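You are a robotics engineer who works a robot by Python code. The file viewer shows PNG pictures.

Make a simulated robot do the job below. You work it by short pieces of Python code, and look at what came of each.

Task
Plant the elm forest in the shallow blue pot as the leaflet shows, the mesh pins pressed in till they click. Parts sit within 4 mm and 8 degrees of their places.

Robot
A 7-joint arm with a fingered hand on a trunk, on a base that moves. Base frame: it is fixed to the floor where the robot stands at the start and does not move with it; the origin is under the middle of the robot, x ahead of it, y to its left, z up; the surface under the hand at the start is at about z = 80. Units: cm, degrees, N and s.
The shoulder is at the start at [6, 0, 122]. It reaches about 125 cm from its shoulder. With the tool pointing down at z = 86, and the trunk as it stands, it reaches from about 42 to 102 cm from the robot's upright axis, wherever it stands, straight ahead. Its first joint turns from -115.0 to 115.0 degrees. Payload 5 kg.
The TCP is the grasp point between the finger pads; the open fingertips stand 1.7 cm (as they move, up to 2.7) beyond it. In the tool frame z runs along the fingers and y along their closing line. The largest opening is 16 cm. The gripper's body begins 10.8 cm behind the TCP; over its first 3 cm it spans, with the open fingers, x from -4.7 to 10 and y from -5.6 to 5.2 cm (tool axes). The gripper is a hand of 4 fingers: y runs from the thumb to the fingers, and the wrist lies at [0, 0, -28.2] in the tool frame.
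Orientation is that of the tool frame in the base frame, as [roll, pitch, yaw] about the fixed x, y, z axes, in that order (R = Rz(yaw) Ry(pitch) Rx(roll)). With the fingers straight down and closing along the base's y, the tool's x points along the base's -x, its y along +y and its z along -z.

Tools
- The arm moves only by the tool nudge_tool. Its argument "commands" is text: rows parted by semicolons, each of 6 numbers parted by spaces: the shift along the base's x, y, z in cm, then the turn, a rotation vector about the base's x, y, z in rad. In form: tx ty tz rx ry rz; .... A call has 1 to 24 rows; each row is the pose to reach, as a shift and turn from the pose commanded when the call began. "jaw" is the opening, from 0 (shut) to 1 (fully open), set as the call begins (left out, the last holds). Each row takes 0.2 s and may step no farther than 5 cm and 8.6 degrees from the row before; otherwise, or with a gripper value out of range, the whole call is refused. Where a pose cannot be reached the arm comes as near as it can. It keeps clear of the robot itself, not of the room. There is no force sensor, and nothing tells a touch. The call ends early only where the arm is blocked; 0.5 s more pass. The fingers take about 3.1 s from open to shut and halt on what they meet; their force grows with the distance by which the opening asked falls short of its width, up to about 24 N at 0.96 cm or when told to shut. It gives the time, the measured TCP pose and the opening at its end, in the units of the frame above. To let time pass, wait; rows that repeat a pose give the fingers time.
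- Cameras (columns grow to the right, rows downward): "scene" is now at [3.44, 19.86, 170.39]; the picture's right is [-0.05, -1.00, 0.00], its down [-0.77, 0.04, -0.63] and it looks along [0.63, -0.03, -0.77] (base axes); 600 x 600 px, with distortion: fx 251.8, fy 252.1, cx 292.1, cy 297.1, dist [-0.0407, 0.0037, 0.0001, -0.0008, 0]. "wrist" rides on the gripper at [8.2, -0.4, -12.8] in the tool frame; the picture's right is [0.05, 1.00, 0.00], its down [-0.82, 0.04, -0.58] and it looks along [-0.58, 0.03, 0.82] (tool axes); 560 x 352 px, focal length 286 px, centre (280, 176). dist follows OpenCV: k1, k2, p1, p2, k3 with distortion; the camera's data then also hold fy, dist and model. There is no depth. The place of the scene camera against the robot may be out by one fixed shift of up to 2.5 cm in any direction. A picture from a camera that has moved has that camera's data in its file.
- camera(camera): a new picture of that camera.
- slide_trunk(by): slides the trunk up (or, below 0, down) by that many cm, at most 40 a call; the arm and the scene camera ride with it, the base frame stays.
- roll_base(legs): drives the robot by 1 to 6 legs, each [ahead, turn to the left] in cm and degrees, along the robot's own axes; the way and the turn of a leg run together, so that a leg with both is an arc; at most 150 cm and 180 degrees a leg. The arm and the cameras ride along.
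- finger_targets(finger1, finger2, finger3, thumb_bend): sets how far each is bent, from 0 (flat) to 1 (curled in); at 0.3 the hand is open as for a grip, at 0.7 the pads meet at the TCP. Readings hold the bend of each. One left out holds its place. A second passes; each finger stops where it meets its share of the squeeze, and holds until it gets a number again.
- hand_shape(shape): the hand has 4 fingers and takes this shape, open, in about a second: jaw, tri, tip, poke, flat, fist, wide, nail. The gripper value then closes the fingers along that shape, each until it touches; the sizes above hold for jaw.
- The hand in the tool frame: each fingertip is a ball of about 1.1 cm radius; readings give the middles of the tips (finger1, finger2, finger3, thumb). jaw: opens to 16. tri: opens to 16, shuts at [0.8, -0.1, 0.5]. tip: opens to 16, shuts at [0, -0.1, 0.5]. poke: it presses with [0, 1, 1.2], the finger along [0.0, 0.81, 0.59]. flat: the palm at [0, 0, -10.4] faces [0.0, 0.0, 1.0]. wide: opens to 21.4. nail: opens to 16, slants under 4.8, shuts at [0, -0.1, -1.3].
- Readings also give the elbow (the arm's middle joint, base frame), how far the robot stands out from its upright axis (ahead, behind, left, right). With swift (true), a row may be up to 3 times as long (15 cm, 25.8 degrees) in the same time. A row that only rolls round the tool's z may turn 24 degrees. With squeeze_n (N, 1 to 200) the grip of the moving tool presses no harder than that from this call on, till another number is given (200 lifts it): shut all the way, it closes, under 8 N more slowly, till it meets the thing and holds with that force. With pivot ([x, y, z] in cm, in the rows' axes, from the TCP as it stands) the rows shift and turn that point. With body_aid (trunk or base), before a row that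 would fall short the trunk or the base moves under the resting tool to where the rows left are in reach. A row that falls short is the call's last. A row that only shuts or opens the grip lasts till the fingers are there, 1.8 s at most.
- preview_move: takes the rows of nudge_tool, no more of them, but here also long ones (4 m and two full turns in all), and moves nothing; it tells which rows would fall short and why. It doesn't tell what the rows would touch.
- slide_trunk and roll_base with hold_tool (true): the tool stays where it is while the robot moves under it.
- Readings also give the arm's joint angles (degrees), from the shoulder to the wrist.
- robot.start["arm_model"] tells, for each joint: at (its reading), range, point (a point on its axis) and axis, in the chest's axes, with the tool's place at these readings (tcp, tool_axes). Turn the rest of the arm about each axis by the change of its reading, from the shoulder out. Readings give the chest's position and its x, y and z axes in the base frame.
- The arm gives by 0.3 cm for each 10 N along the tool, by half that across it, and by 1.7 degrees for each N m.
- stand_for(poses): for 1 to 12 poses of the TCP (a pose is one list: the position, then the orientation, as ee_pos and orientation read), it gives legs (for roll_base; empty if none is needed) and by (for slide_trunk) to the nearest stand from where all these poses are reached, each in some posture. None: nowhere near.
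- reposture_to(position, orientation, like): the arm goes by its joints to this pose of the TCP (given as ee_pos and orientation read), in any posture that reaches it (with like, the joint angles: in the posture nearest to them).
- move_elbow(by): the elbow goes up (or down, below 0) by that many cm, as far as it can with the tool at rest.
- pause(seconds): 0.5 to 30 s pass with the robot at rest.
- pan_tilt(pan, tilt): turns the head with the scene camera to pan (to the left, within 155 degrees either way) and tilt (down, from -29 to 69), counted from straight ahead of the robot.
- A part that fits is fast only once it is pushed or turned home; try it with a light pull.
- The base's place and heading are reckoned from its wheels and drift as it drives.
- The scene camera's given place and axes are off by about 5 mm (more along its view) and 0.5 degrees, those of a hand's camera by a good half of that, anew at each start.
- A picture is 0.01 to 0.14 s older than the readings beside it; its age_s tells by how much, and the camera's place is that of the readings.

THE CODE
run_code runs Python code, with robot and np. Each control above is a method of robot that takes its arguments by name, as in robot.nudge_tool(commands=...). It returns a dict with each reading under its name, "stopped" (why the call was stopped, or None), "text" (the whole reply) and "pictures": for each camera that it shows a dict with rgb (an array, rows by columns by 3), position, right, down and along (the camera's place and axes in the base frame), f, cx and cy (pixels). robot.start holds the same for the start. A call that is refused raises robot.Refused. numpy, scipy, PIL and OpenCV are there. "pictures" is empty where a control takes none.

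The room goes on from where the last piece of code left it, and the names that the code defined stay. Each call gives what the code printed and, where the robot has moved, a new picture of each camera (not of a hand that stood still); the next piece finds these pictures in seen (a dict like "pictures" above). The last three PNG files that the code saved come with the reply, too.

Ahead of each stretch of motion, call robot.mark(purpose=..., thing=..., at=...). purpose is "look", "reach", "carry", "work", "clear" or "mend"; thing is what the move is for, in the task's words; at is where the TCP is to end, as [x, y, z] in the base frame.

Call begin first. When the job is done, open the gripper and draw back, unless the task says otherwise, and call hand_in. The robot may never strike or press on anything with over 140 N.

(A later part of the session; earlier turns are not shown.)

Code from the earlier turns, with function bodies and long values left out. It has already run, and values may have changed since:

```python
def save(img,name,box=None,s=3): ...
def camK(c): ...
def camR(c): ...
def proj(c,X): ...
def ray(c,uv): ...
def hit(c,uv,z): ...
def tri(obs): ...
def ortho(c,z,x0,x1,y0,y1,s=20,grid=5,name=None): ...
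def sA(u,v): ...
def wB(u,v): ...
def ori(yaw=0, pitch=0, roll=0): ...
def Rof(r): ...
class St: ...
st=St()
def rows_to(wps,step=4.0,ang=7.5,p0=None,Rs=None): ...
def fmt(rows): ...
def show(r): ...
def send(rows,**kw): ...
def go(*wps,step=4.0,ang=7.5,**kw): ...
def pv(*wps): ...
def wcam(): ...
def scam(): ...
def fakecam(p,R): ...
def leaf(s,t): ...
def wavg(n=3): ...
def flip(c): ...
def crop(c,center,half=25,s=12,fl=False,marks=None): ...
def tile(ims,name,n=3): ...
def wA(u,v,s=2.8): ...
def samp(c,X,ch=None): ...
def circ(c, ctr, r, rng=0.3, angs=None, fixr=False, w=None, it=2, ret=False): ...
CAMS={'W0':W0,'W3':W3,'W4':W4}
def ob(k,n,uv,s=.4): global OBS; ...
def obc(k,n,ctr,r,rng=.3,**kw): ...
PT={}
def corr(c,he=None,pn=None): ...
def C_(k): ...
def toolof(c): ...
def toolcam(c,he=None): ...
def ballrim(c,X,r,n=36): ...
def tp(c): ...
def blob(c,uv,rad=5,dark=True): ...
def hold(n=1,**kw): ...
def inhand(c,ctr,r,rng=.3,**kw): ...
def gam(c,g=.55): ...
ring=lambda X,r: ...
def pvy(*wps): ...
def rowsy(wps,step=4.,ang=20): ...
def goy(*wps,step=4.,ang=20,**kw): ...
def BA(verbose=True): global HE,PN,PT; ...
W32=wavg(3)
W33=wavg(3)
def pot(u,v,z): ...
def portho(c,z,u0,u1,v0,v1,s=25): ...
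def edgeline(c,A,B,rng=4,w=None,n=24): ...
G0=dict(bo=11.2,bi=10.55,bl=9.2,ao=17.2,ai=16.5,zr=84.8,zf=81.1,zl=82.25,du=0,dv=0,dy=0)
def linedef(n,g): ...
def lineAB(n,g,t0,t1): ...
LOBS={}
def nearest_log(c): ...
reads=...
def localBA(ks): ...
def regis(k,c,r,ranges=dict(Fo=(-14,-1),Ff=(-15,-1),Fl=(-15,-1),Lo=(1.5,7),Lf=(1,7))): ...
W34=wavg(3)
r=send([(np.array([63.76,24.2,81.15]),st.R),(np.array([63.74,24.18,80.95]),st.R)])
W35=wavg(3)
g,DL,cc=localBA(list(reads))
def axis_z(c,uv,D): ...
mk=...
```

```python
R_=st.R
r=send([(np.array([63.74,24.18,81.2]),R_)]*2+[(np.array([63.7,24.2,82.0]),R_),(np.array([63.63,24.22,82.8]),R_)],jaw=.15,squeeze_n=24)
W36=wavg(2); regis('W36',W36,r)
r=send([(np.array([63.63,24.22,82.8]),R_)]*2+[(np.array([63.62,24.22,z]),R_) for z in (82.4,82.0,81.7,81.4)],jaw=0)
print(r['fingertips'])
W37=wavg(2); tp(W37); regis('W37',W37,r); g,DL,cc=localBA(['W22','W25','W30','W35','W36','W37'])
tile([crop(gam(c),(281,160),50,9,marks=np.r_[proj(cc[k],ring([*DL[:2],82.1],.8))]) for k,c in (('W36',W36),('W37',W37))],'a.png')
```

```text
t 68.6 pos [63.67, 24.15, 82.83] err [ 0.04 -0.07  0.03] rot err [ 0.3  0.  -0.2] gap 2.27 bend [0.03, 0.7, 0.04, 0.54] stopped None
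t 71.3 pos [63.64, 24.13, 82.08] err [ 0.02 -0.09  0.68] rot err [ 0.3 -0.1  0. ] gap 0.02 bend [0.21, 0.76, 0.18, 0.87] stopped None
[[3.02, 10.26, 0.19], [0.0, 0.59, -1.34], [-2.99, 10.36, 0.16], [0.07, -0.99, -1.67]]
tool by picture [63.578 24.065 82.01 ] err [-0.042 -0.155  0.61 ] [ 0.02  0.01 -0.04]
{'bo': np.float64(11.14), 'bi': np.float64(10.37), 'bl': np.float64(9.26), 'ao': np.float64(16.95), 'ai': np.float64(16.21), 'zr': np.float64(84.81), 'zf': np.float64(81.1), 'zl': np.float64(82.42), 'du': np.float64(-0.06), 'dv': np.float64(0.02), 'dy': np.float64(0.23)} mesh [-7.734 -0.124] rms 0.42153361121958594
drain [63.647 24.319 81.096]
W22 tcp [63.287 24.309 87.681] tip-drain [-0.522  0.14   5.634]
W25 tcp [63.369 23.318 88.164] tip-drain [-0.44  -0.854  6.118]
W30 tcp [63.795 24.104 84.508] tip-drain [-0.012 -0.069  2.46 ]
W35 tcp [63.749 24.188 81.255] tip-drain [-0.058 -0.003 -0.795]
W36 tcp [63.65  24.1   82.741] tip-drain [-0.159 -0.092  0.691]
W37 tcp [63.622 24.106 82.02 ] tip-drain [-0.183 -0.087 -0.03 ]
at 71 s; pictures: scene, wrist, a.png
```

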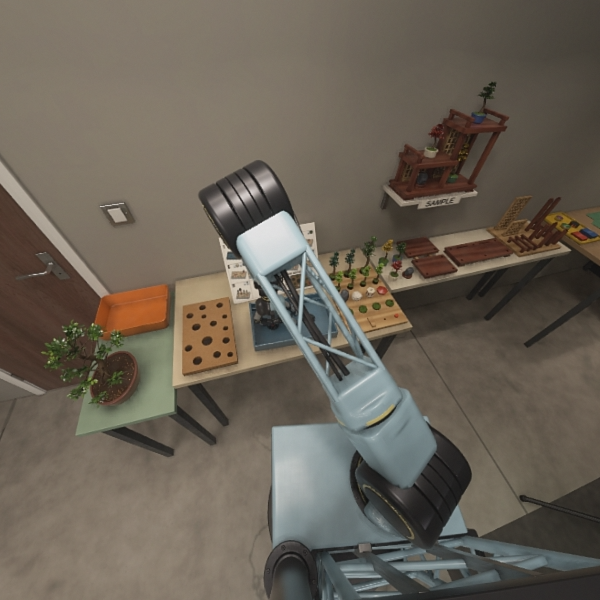

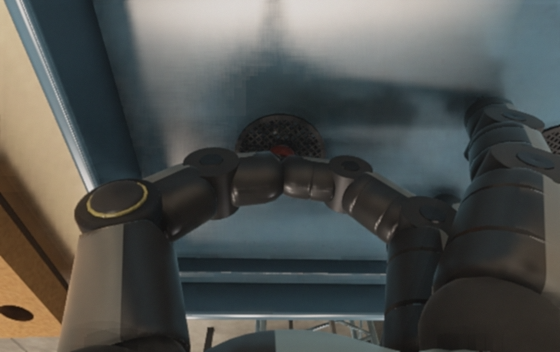

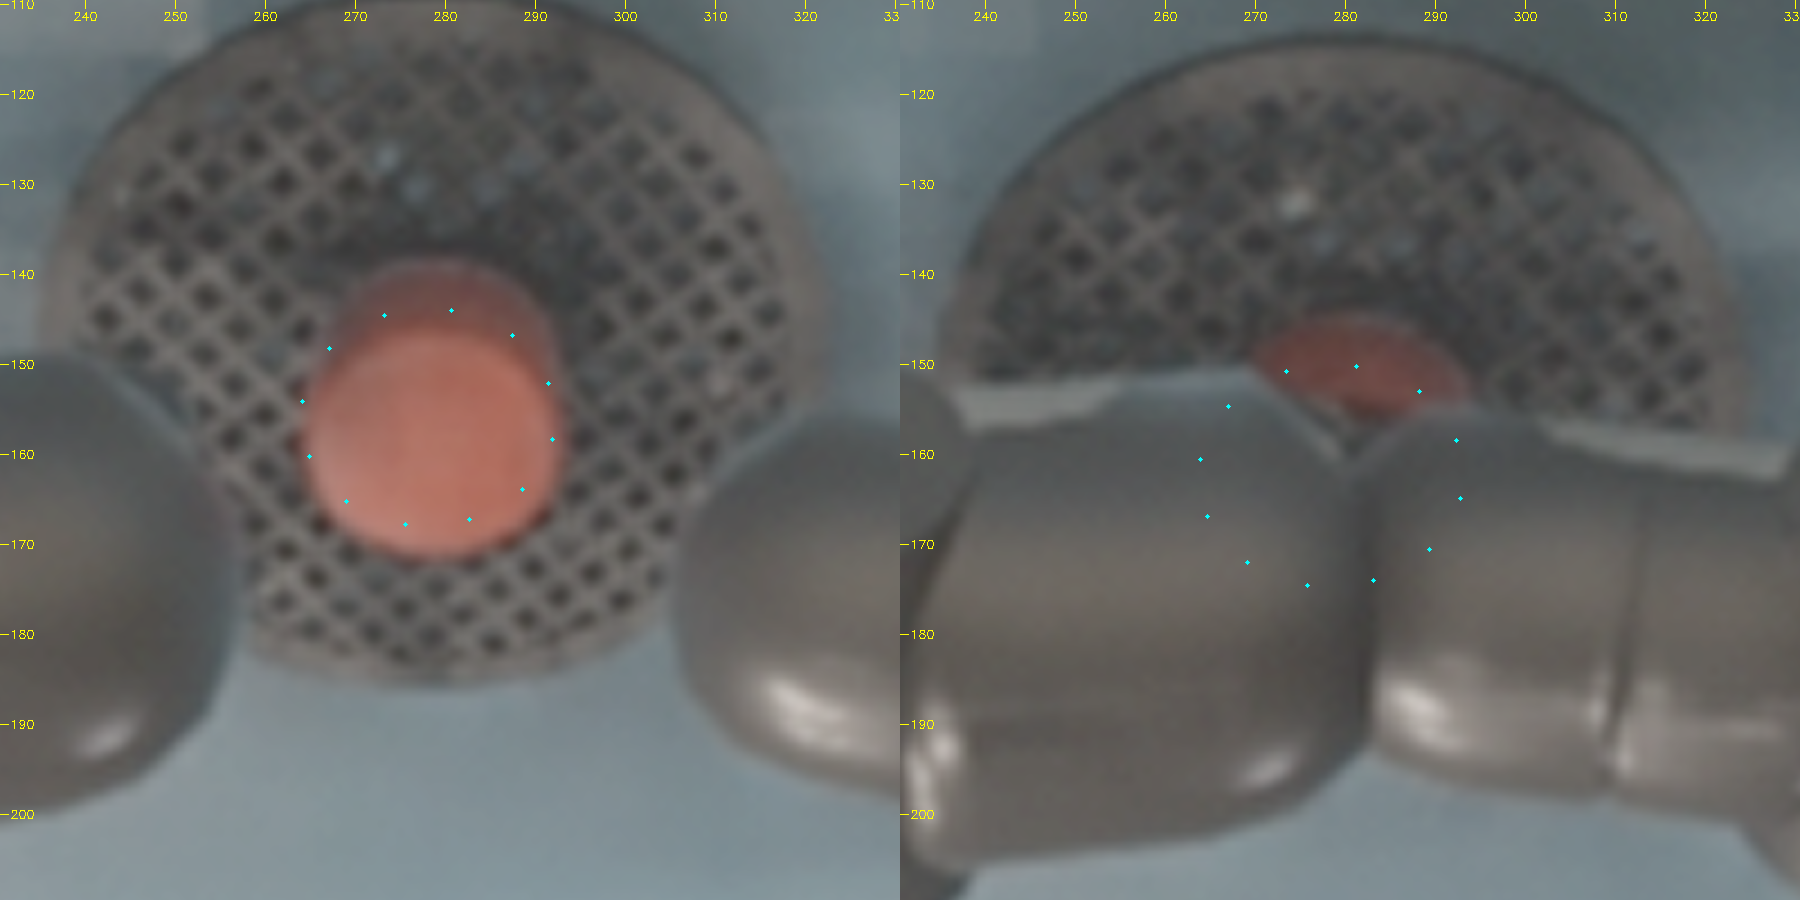

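```python
r=robot.finger_targets(finger1=0,finger3=0); show(r)
r=send([(np.array([63.62,24.22,z]),st.R) for z in (81.05,80.7)]); print(r['fingertips'])
W38=wavg(2); tp(W38); regis('W38',W38,r); g,DL,cc=localBA(['W22','W25','W30','W35','W36','W37','W38'])
tile([crop(gam(c),(281,150),40,11,marks=np.r_[proj(cc[k],ring([*DL[:2],81.3],.8)),proj(cc[k],ring([*DL[:2],81.3],2.6))]) for k,c in (('W37',W37),('W38',W38))],'a.png')
```

```text
t 72.6 pos [63.64, 24.14, 82.07] err [ 0.02 -0.08  0.67] rot err [ 0.4 -0.   0. ] gap 12.48 bend [0.0, 0.76, 0.07, 0.87] stopped None
t 73.5 pos [63.68, 24.23, 81.96] err [0.06 0.01 1.26] rot err [ 0.1 -0.3  0.1] gap 12.47 bend [0.0, 0.77, 0.0, 0.88] stopped None
[[3.01, 12.68, -1.67], [0.03, 0.72, -1.57], [-3.02, 12.61, -1.65], [0.0, -1.1, -1.68]]
tool by picture [63.553 24.218 81.811] err [-0.067 -0.002  1.111] [ 0.01 -0.28 -0.  ]
{'bo': np.float64(11.12), 'bi': np.float64(10.36), 'bl': np.float64(9.26), 'ao': np.float64(16.94), 'ai': np.float64(16.21), 'zr': np.float64(84.83), 'zf': np.float64(81.1), 'zl': np.float64(82.44), 'du': np.float64(-0.07), 'dv': np.float64(0.03), 'dy': np.float64(0.26)} mesh [-7.734 -0.125] rms 0.4324665547508979
drain [63.648 24.327 81.103]
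W22 tcp [63.286 24.316 87.684] tip-drain [-0.523  0.139  5.63 ]
W25 tcp [63.368 23.325 88.167] tip-drain [-0.442 -0.855  6.113]
W30 tcp [63.795 24.112 84.514] tip-drain [-0.013 -0.069  2.46 ]
W35 tcp [63.75  24.189 81.262] tip-drain [-0.059 -0.01  -0.795]
W36 tcp [63.648 24.101 82.745] tip-drain [-0.162 -0.099  0.689]
W37 tcp [63.621 24.107 82.025] tip-drain [-0.185 -0.094 -0.032]
W38 tcp [63.609 24.216 81.863] tip-drain [-0.194  0.014 -0.195]
at 74 s; pictures: scene, wrist, a.png
```

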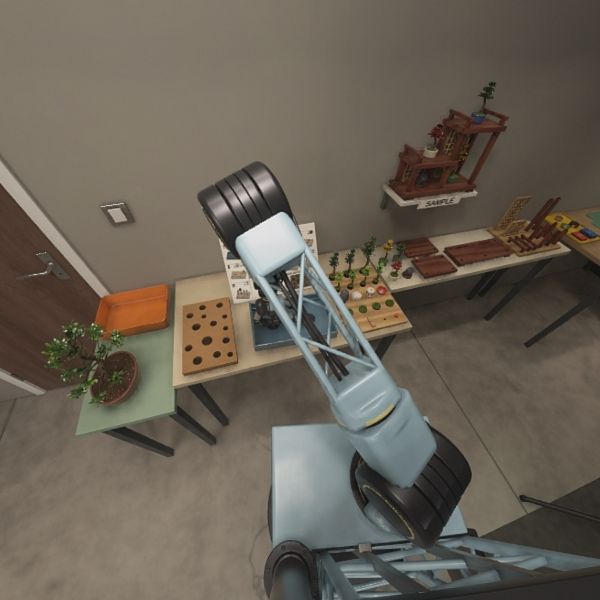

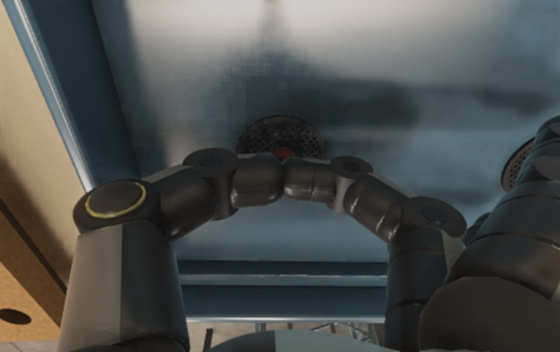

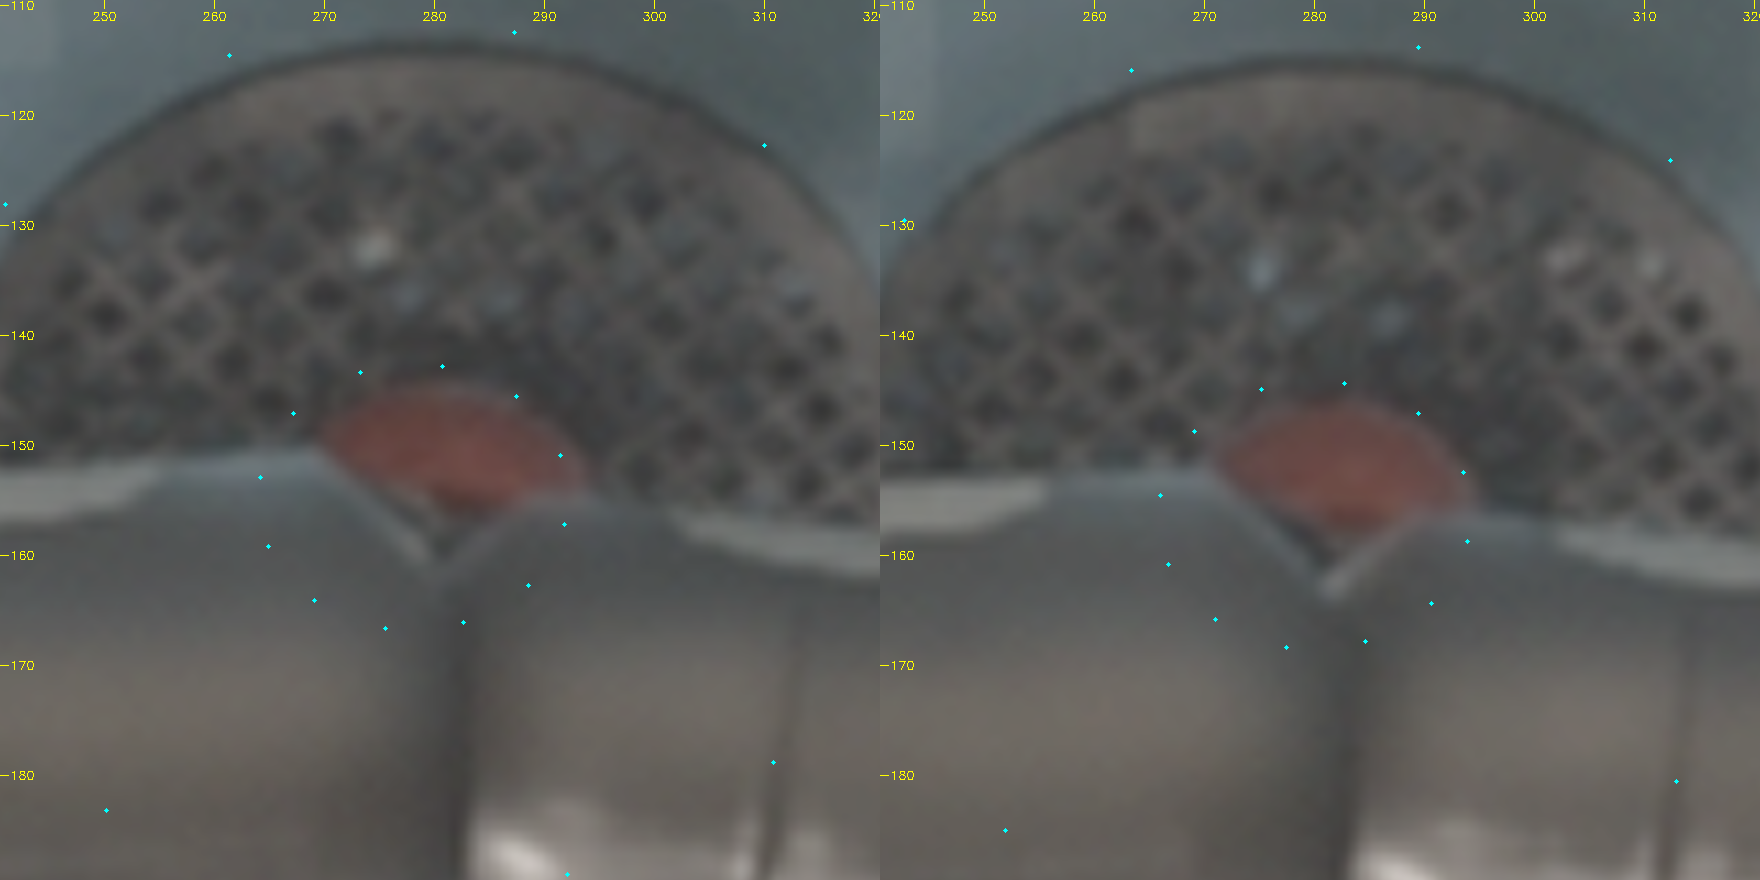

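```python
R_=st.R; x,y=63.62,24.25
r=send([(np.array([x,y,z]),R_) for z in (81.8,82.6)])
r=send([(np.array([x,y,z]),R_) for z in (82.6,82.6,82.0,81.45)],jaw=.155); print(r['fingertips'])
r=hold(4,jaw=0,squeeze_n=4); print(r['fingertips'])
W39=wavg(1)
r=send([(np.array([x,y,z]),R_) for z in (81.7,81.95,82.2,82.6)]); print(r['fingertips'])
W40=wavg(1)
tile([crop(gam(c),(281,160),50,9) for c in (W39,W40)],'a.png')
```

```text
t 74.4 pos [63.71, 24.08, 82.77] err [ 0.09 -0.17  0.17] rot err [-0.1 -0.1 -0. ] gap 12.49 bend [0.0, 0.76, 0.0, 0.86] stopped None
t 76.4 pos [63.78, 24.28, 81.5] err [0.16 0.03 0.05] rot err [-0.2 -0.   0. ] gap 2.31 bend [0.02, 0.69, 0.0, 0.54] stopped None
[[3.02, 12.51, -1.46], [0.02, 2.35, -1.24], [-3.01, 12.55, -1.53], [0.0, -2.48, -1.41]]
t 78.3 pos [63.77, 24.26, 81.61] err [0.15 0.01 0.16] rot err [-0.3  0.1  0. ] gap 1.17 bend [0.14, 0.72, 0.13, 0.58] stopped None
[[2.98, 11.05, -0.39], [-0.02, 1.63, -1.2], [-2.98, 10.94, -0.24], [-0.01, -1.9, -1.39]]
t 79.6 pos [63.67, 24.23, 82.71] err [ 0.05 -0.02  0.11] rot err [-0.1 -0.   0. ] gap 0.66 bend [0.15, 0.74, 0.11, 0.87] stopped None
[[2.98, 10.97, -0.35], [-0.03, 1.09, -1.32], [-2.97, 11.23, -0.32], [-0.04, -1.64, -1.54]]
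at 80 s; pictures: scene, wrist, a.png
```

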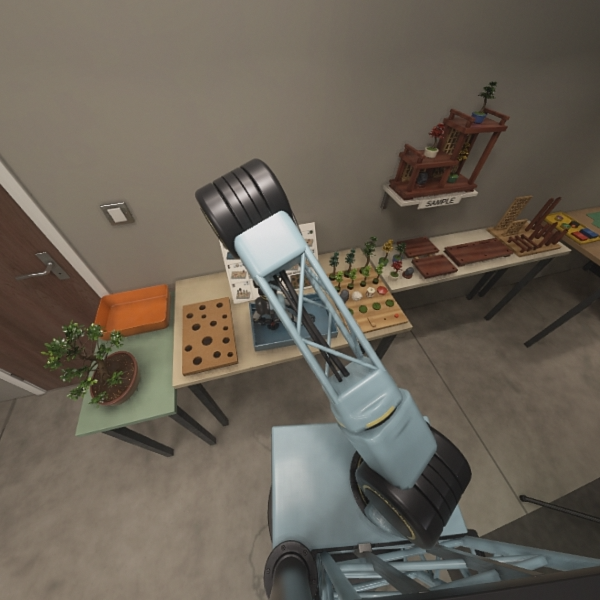

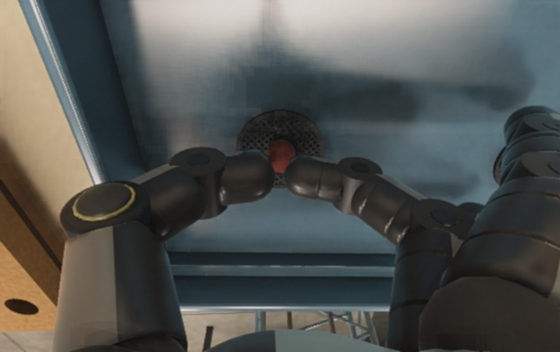

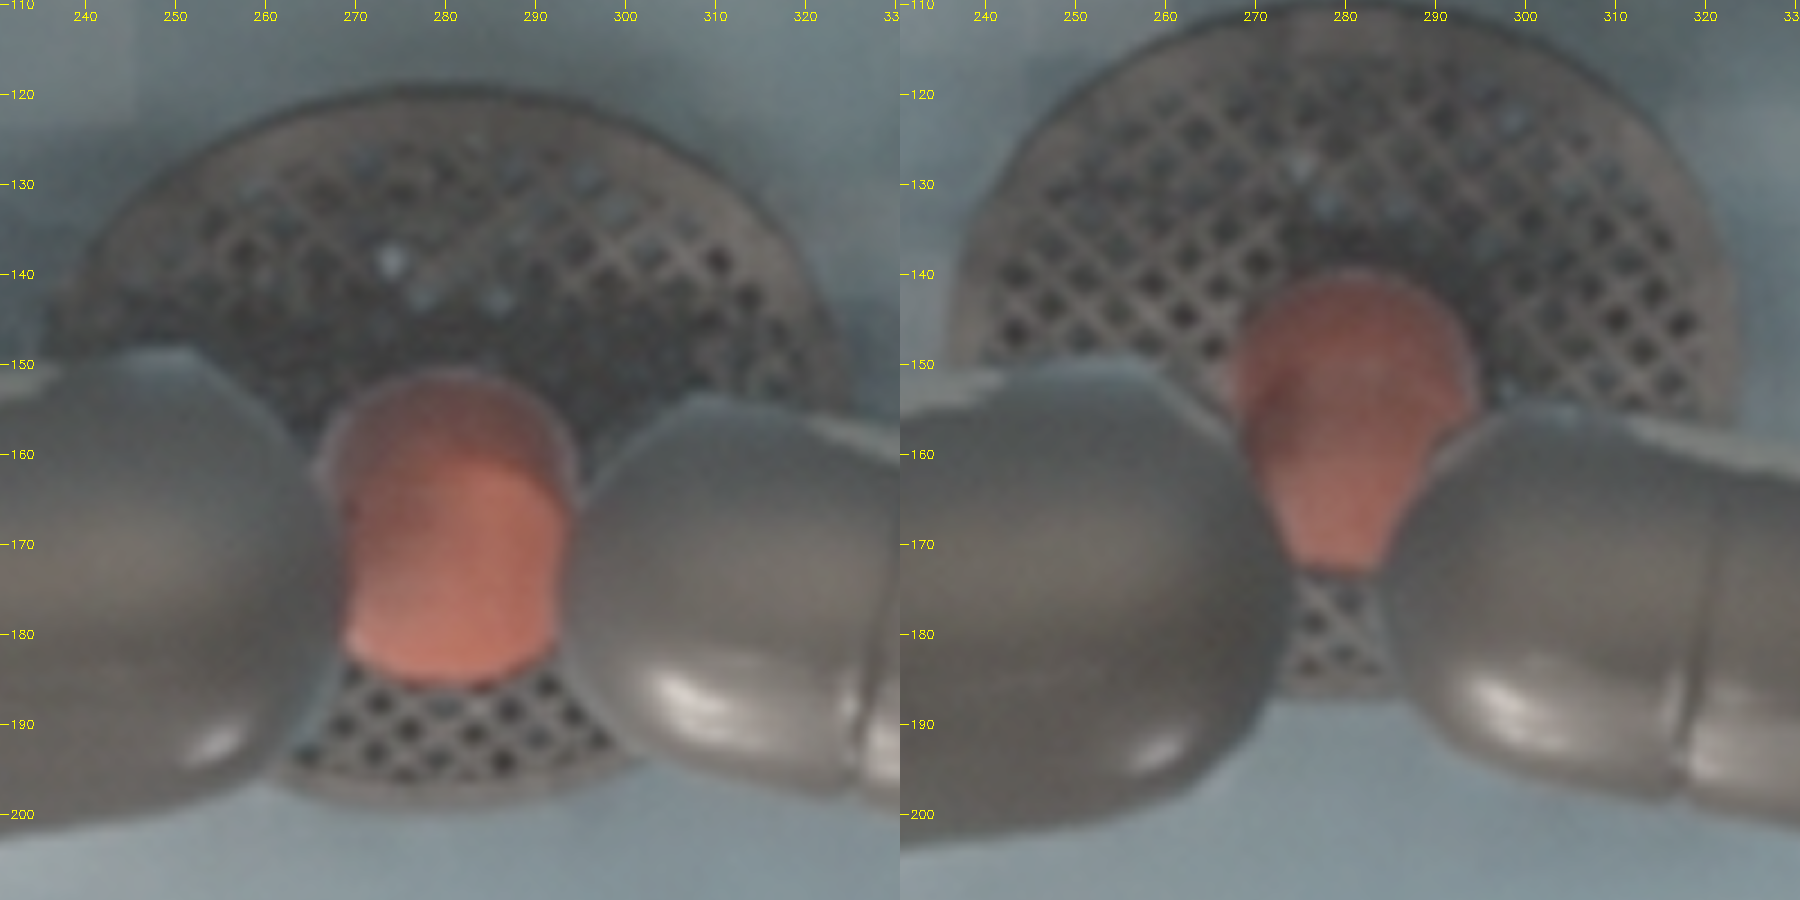

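```python
robot.mark(purpose='reach',thing='second mesh pin',at=[64.74,-29.6,81.5])
r=go(((63.4,23.5,88),ori(-172),2.8),jaw=.165,squeeze_n=10); st.yaw=-172
r=goy(((60.5,8,91.5),-95),((60.5,-14,91),5),((64,-27,87.5),48),((64.72,-29.6,84),55),ang=14.5,swift=True)
print(r['fingertips'],r['joint angles'])
W41=wavg(2); tp(W41)
def pinfit(c,X,z=82.4):
    c=corr(c); X=np.array([X[0],X[1],z]); d=X-c['position']; a0=np.degrees(np.arctan2(d[1],d[0]))
    q=circ(c,X,.8,.4,angs=a0+np.arange(-85,86,5),w=[-1,1,1],fixr=True,it=3); return q
q=pinfit(W41,[64.74,-29.6]); print(q,q[0]-toolof(W41)[0])
tile([crop(W41,(281,155),60,8,marks=proj(corr(W41),ring(q[0],.8)))],'a.png')
```

```text
t 80.6 pos [63.43, 23.6, 88.21] err [0.03 0.1  0.21] rot err [-0.3 -0.1 -0. ] gap 2.4 bend [0.02, 0.69, 0.05, 0.53] stopped None
t 84.9 pos [64.55, -29.76, 83.94] err [-0.17 -0.16 -0.06] rot err [ 0.   0.2 -0.1] gap 2.46 bend [0.02, 0.69, 0.05, 0.53] stopped None
[[2.96, 12.38, -1.53], [-0.02, 2.44, -1.05], [-2.91, 11.96, -0.99], [0.01, -2.58, -1.38]] [51.2, 55.1, 32.8, 103.2, -48.0, 36.9, -134.2]
tool by picture [ 64.442 -29.6    84.066] err [-0.278  0.     0.066] [ 0.13  0.45 -0.17]
(array([ 64.606, -29.472,  82.4  ]), 0.8, np.float64(0.0006816611022600894)) [ 0.164  0.128 -1.666]
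at 85 s; pictures: scene, wrist, a.png
```

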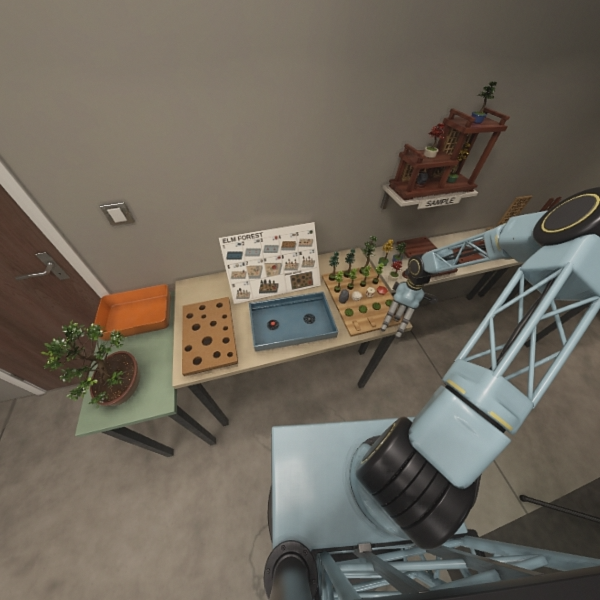

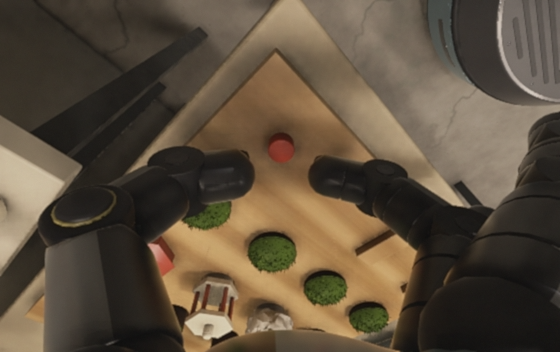

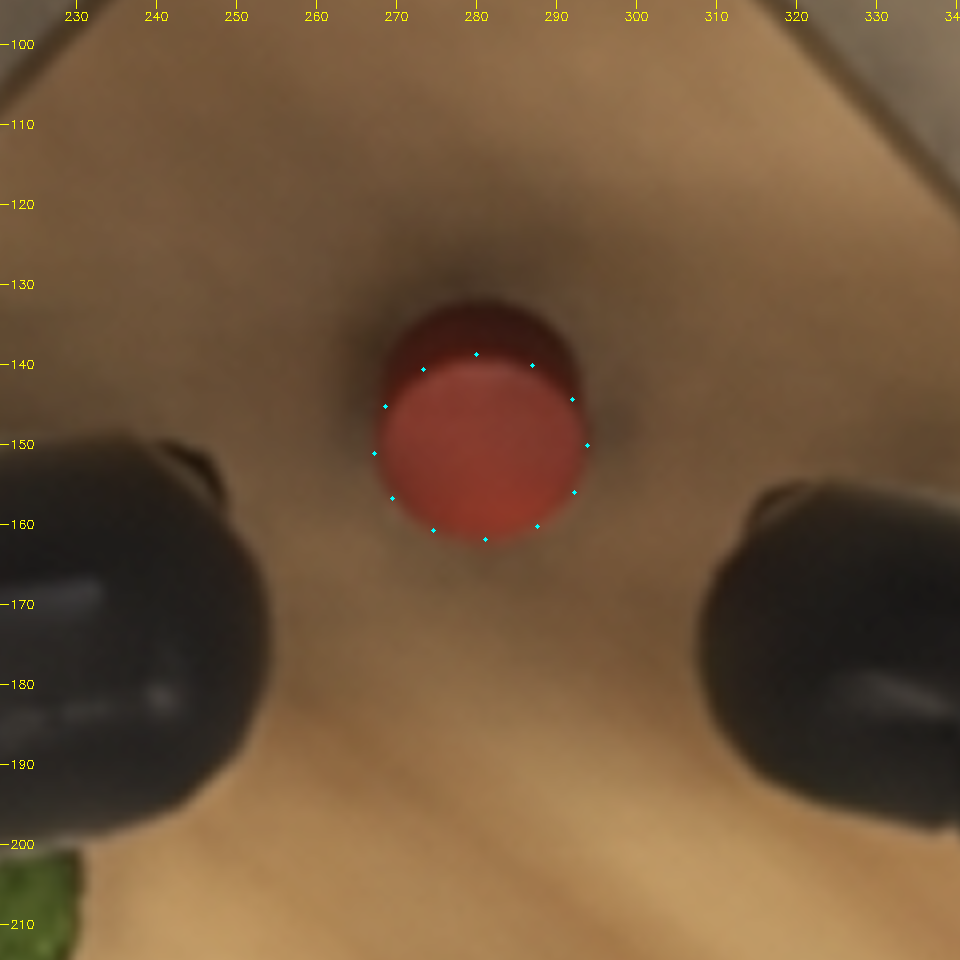

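```python
r=goy(((64.72,-29.46,82.3),None,1.),((64.72,-29.46,81.6),None,.7))
W42=wavg(1); tp(W42); q=pinfit(W42,q[0]); P_,R_=toolof(W42); print(R_.inv().apply(q[0]-P_))
```

```text
t 85.8 pos [64.76, -29.5, 81.67] err [ 0.04 -0.04  0.07] rot err [-0.1  0.2 -0.3] gap 2.46 bend [0.02, 0.69, 0.05, 0.53] stopped None
tool by picture [ 64.626 -29.399  81.527] err [-0.094  0.061 -0.073] [ 0.07  0.34 -0.25]
[ 0.037 -0.035 -0.873]
at 86 s; pictures: scene, wrist
```

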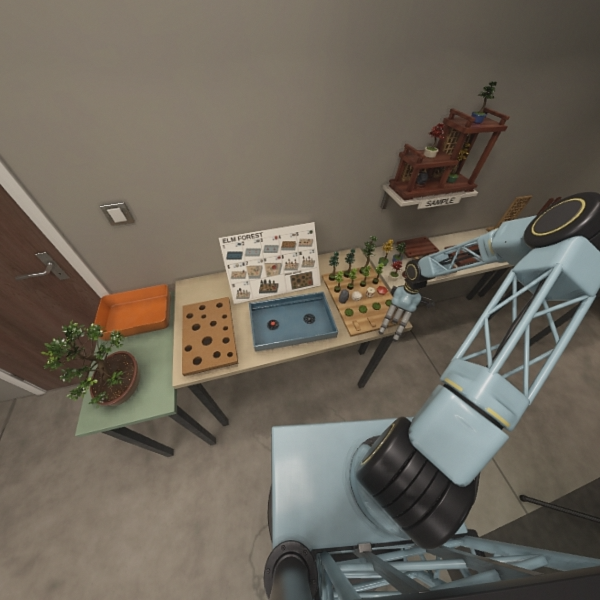

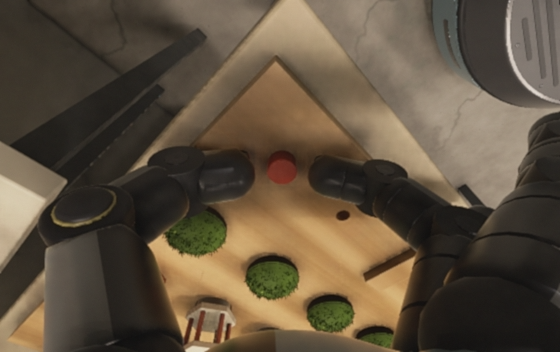

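```python
r=send([(np.array([64.7,-29.44,81.5]),st.R)]*5,jaw=0,squeeze_n=5); print(r['fingertips'])
W43=wavg(1)
robot.mark(purpose='carry',thing='second mesh pin',at=[65.85,8.4,82.3])
r=goy(((64.7,-29.44,83.7),None,.75))
if .7<r['finger_gap']<1.6:
    r=robot.finger_targets(finger1=0,finger3=0)
    r=goy(((64.2,-27,87),None,2.1),((63.5,-14,88.6),42,4),((65.2,4,88.3),12,4),((65.85,8.5,84.6),8,2.5),ang=8)
    print(r['fingertips'])
    W44=wavg(4); tp(W44); r44=r
    mk=proj(corr(W44),np.r_[[PT[n] for n in ['dR','dRf','dRb','dRl','dRr']],ring(PT['dR'],.39)])
    tile([crop(gam(W44),(281,150),48,10,marks=mk),crop(gam(W43),(281,160),48,10)],'a.png')
```

```text
t 87.2 pos [64.62, -29.45, 81.55] err [-0.08 -0.01  0.05] rot err [-0.1  0.2 -0.2] gap 1.11 bend [0.1, 0.73, 0.11, 0.57] stopped None
[[3.0, 11.51, -0.82], [0.04, 1.38, -1.15], [-3.01, 11.37, -0.59], [-0.05, -2.02, -1.45]]
t 88.3 pos [64.79, -29.55, 83.8] err [ 0.09 -0.11  0.1 ] rot err [-0.1  0.2 -0.2] gap 1.06 bend [0.22, 0.73, 0.16, 0.57] stopped None
t 92.5 pos [65.83, 8.19, 84.66] err [-0.02 -0.31  0.06] rot err [0.2 0.1 0.2] gap 12.04 bend [0.13, 0.73, 0.16, 0.57] stopped None
[[2.96, 11.17, -0.49], [0.04, 1.38, -1.15], [-3.01, 10.65, 0.03], [-0.05, -2.02, -1.45]]
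tool by picture [65.787  8.396 84.736] err [-0.063 -0.104  0.136] [0.38 0.07 0.14]
at 93 s; pictures: scene, wrist, a.png
```

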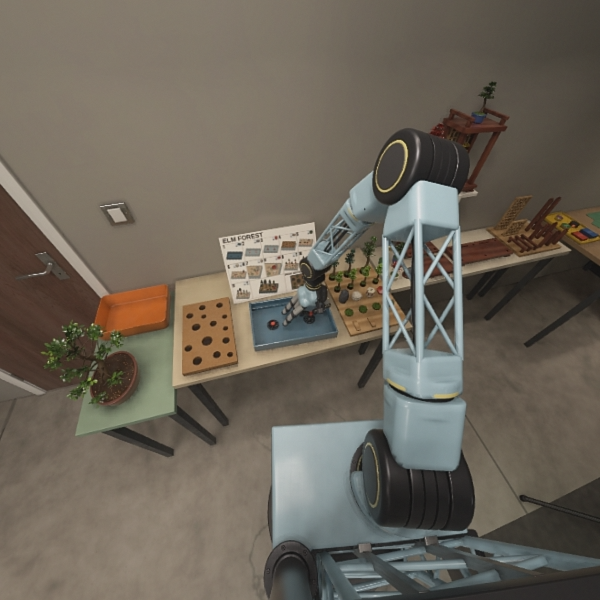

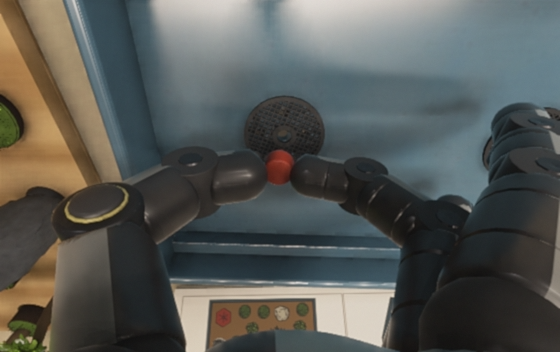

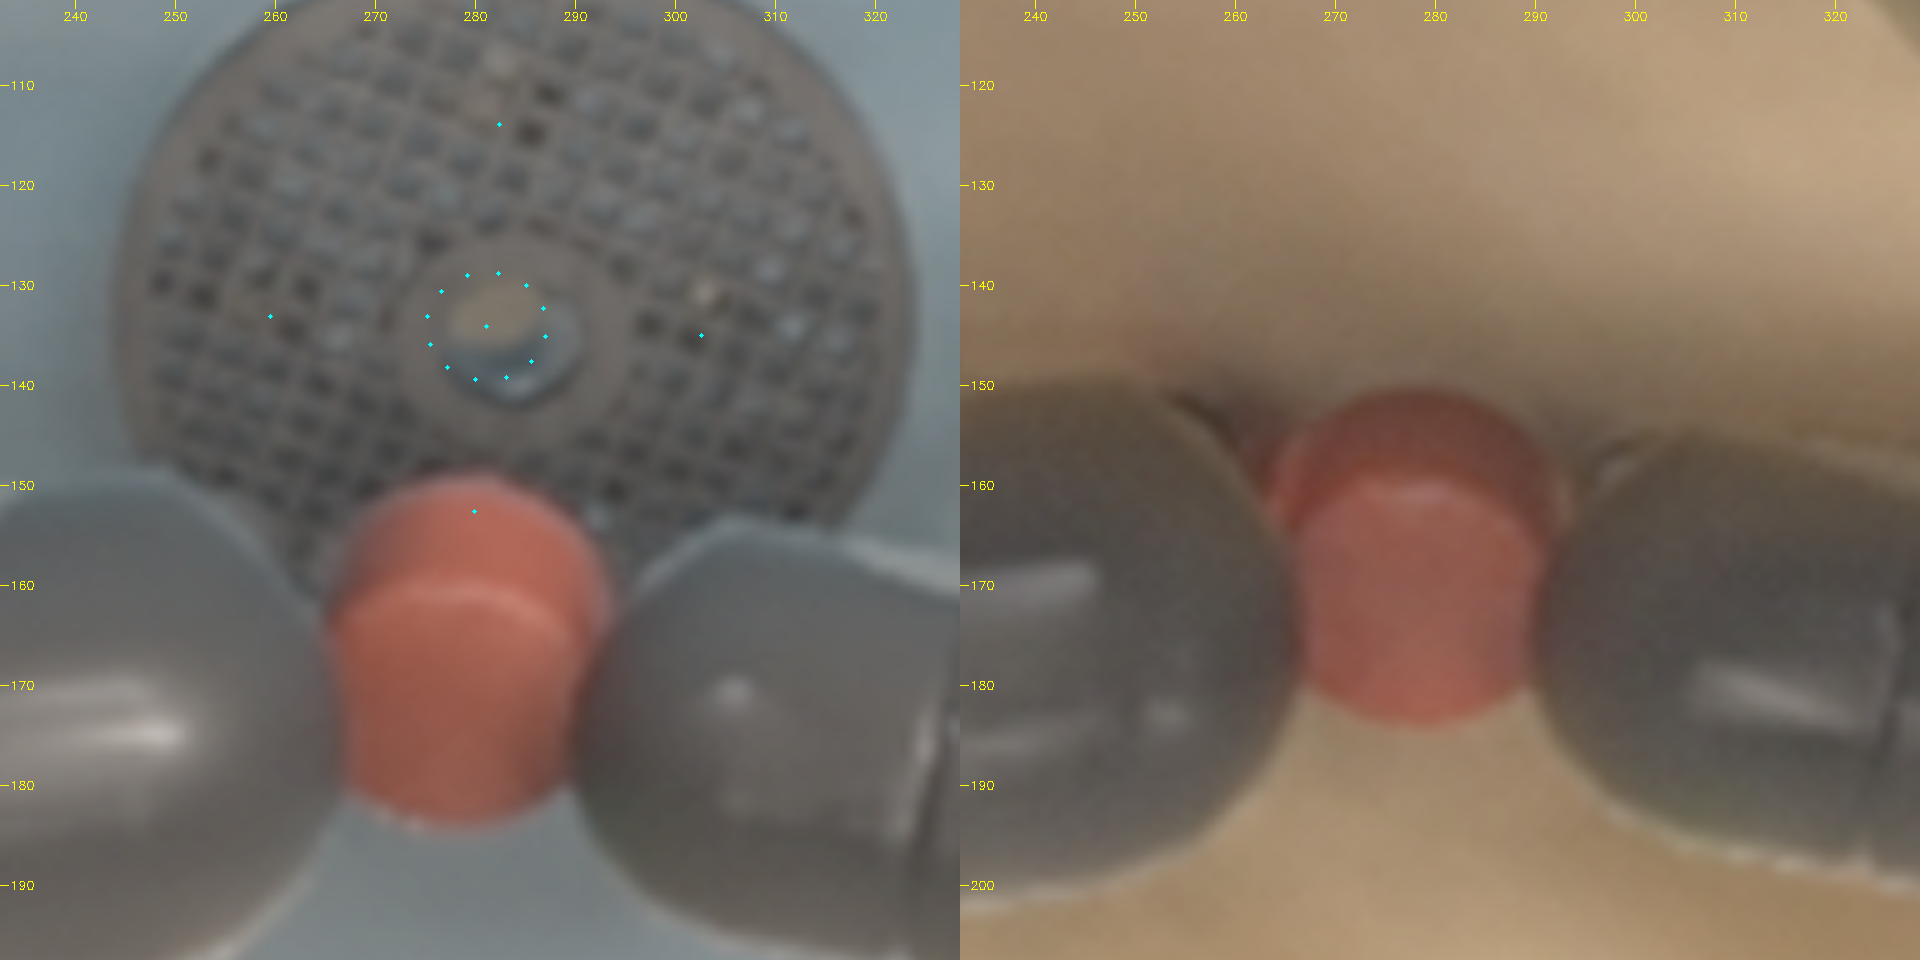

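```python
c=corr(W44); P_,R_=toolof(W44); zt=(P_[2]+r44['ee_pos'][2])/2; dz=P_[2]-zt
D44=hit(c,(281.5,134.1),81.15+dz); ar2=188+np.arange(-75,76,5)
m44=circ(c,D44+[0,.15,.1],2.6,.25,angs=ar2,fixr=True,w=[1,1,1]); print(D44,m44)
tipT=np.array([-.03,-.11,.95]); dv=D44-(P_+R_.apply(tipT)); print('drain-tip',dv); mD=(D44-m44[0])[:2]
robot.mark(purpose='work',thing='second mesh pin',at=[65.85,8.5,81.3])
pt=st.p[:2]+dv[:2]*.8+[0,.02]
r=go(((pt[0],pt[1],82.6),ori(8,0,2.5),1.))
def chk(c,r):
    P_,R_=toolof(c); dz=(P_[2]-r['ee_pos'][2])/2
    m=circ(corr(c),m44[0]+[0,0,dz-(m44[0][2]-81.25)],2.6,.3,angs=ar2,fixr=True,w=[1,1,1]); tip=P_+R_.apply(tipT)
    d=m[0][:2]+mD-tip[:2]; print('drain-tip',d,'tip z',tip[2]-dz,m[2]); return d
W45=wavg(3); tp(W45); d=chk(W45,r); print(r['fingertips'])
tile([crop(gam(W45),(281,155),48,10)],'a.png')
```

```text
[65.836  8.395 81.188] (array([65.784,  8.532, 81.288]), 2.6, np.float64(0.0006100585797002012))
drain-tip [ 0.005  0.097 -2.597]
t 93.6 pos [65.9, 8.53, 82.5] err [ 0.05 -0.07 -0.1 ] rot err [-0.3 -0.2  0.1] gap 12.04 bend [0.13, 0.73, 0.16, 0.57] stopped None
tool by picture [65.881  8.677 82.513] err [ 0.027  0.079 -0.087] [-0.05 -0.22  0.16]
drain-tip [-0.144 -0.14 ] tip z 81.5530326718453 0.001312040784827273
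[[2.96, 11.17, -0.49], [0.04, 1.38, -1.15], [-3.01, 10.65, 0.03], [-0.05, -2.02, -1.45]]
at 94 s; pictures: scene, wrist, a.png
```

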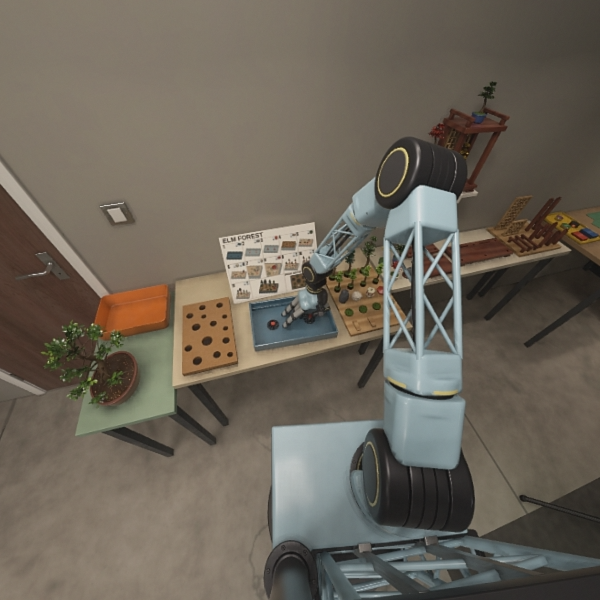

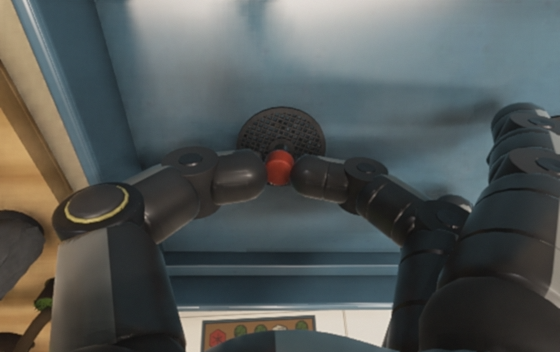

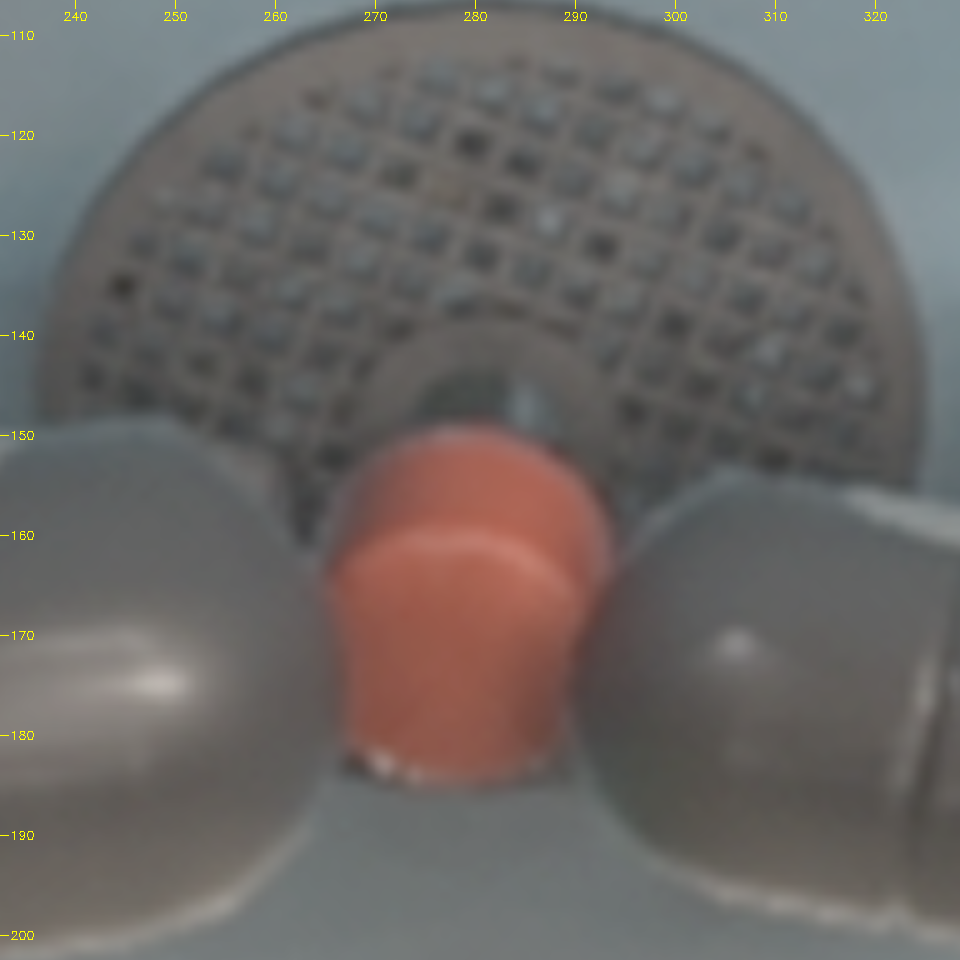

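```python
pt=st.p[:2]+d*1.0
R_=ori(8,0,2)
r=send([(np.array([pt[0],pt[1],82.55]),R_),(np.array([pt[0],pt[1],82.25]),R_),(np.array([pt[0],pt[1],81.95]),R_)])
W46=wavg(3); tp(W46); d=chk(W46,r); print(r['fingertips'])
tile([crop(gam(W46),(281,155),48,10)],'a.png')
```

```text
t 94.6 pos [65.83, 8.45, 82.1] err [ 0.12 -0.01  0.15] rot err [ 0.3 -0.3  0.1] gap 11.98 bend [0.13, 0.74, 0.16, 0.57] stopped None
tool by picture [65.9    8.425 82.025] err [ 0.19  -0.032  0.075] [ 0.43 -0.23  0.16]
drain-tip [ 0.002 -0.123] tip z 81.10899658085701 0.000833207757250154
[[2.96, 11.17, -0.49], [0.02, 1.28, -1.3], [-3.01, 10.65, 0.03], [0.03, -1.88, -1.49]]
at 95 s; pictures: scene, wrist, a.png
```

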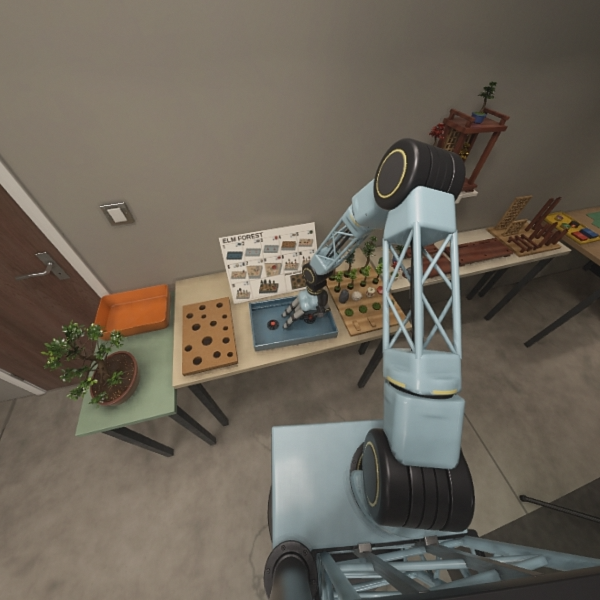

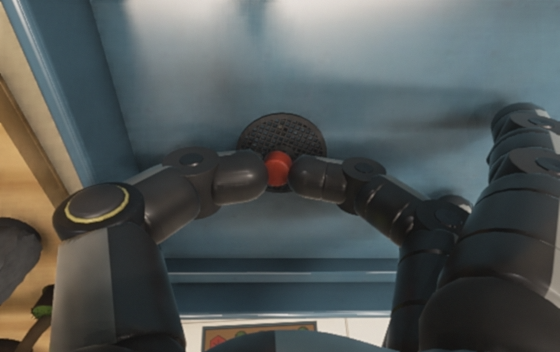

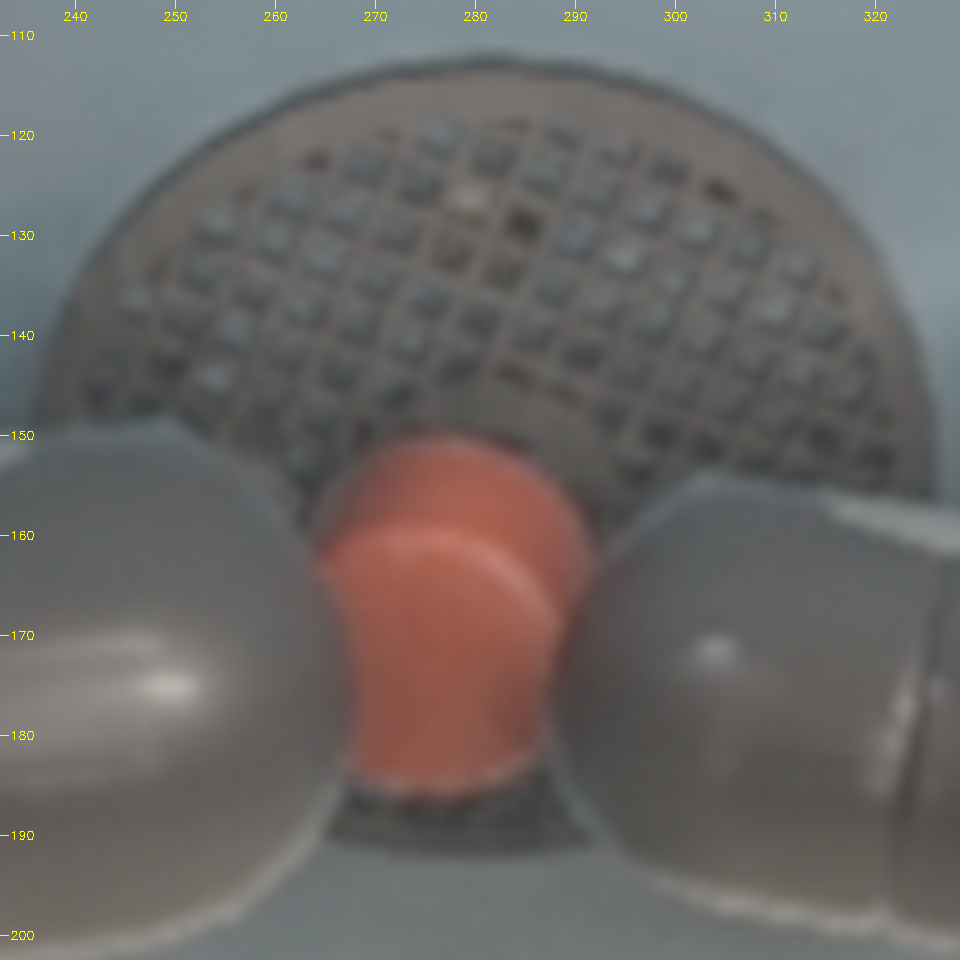

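```python
tipT=np.array([-.08,-.04,.95])
x,y=st.p[:2]; R_=st.R
r=send([(np.array([x,y,82.3]),R_),(np.array([x,y-.24,82.35]),R_)])
W47=wavg(3); tp(W47); d=chk(W47,r); print(r['fingertips'])
tile([crop(gam(W47),(281,155),48,10)],'a.png')
```

```text
t 95.4 pos [65.89, 8.12, 82.34] err [ 0.18 -0.1  -0.01] rot err [ 0.3 -0.3  0.1] gap 11.99 bend [0.13, 0.74, 0.16, 0.57] stopped None
tool by picture [65.844  8.354 82.306] err [ 0.134  0.136 -0.044] [ 0.55 -0.21  0.18]
drain-tip [-0.049 -0.013] tip z 81.37279285179015 0.0008296065758788274
[[2.96, 11.17, -0.49], [0.02, 1.28, -1.3], [-3.01, 10.65, 0.03], [0.05, -1.94, -1.36]]
at 95 s; pictures: scene, wrist, a.png
```

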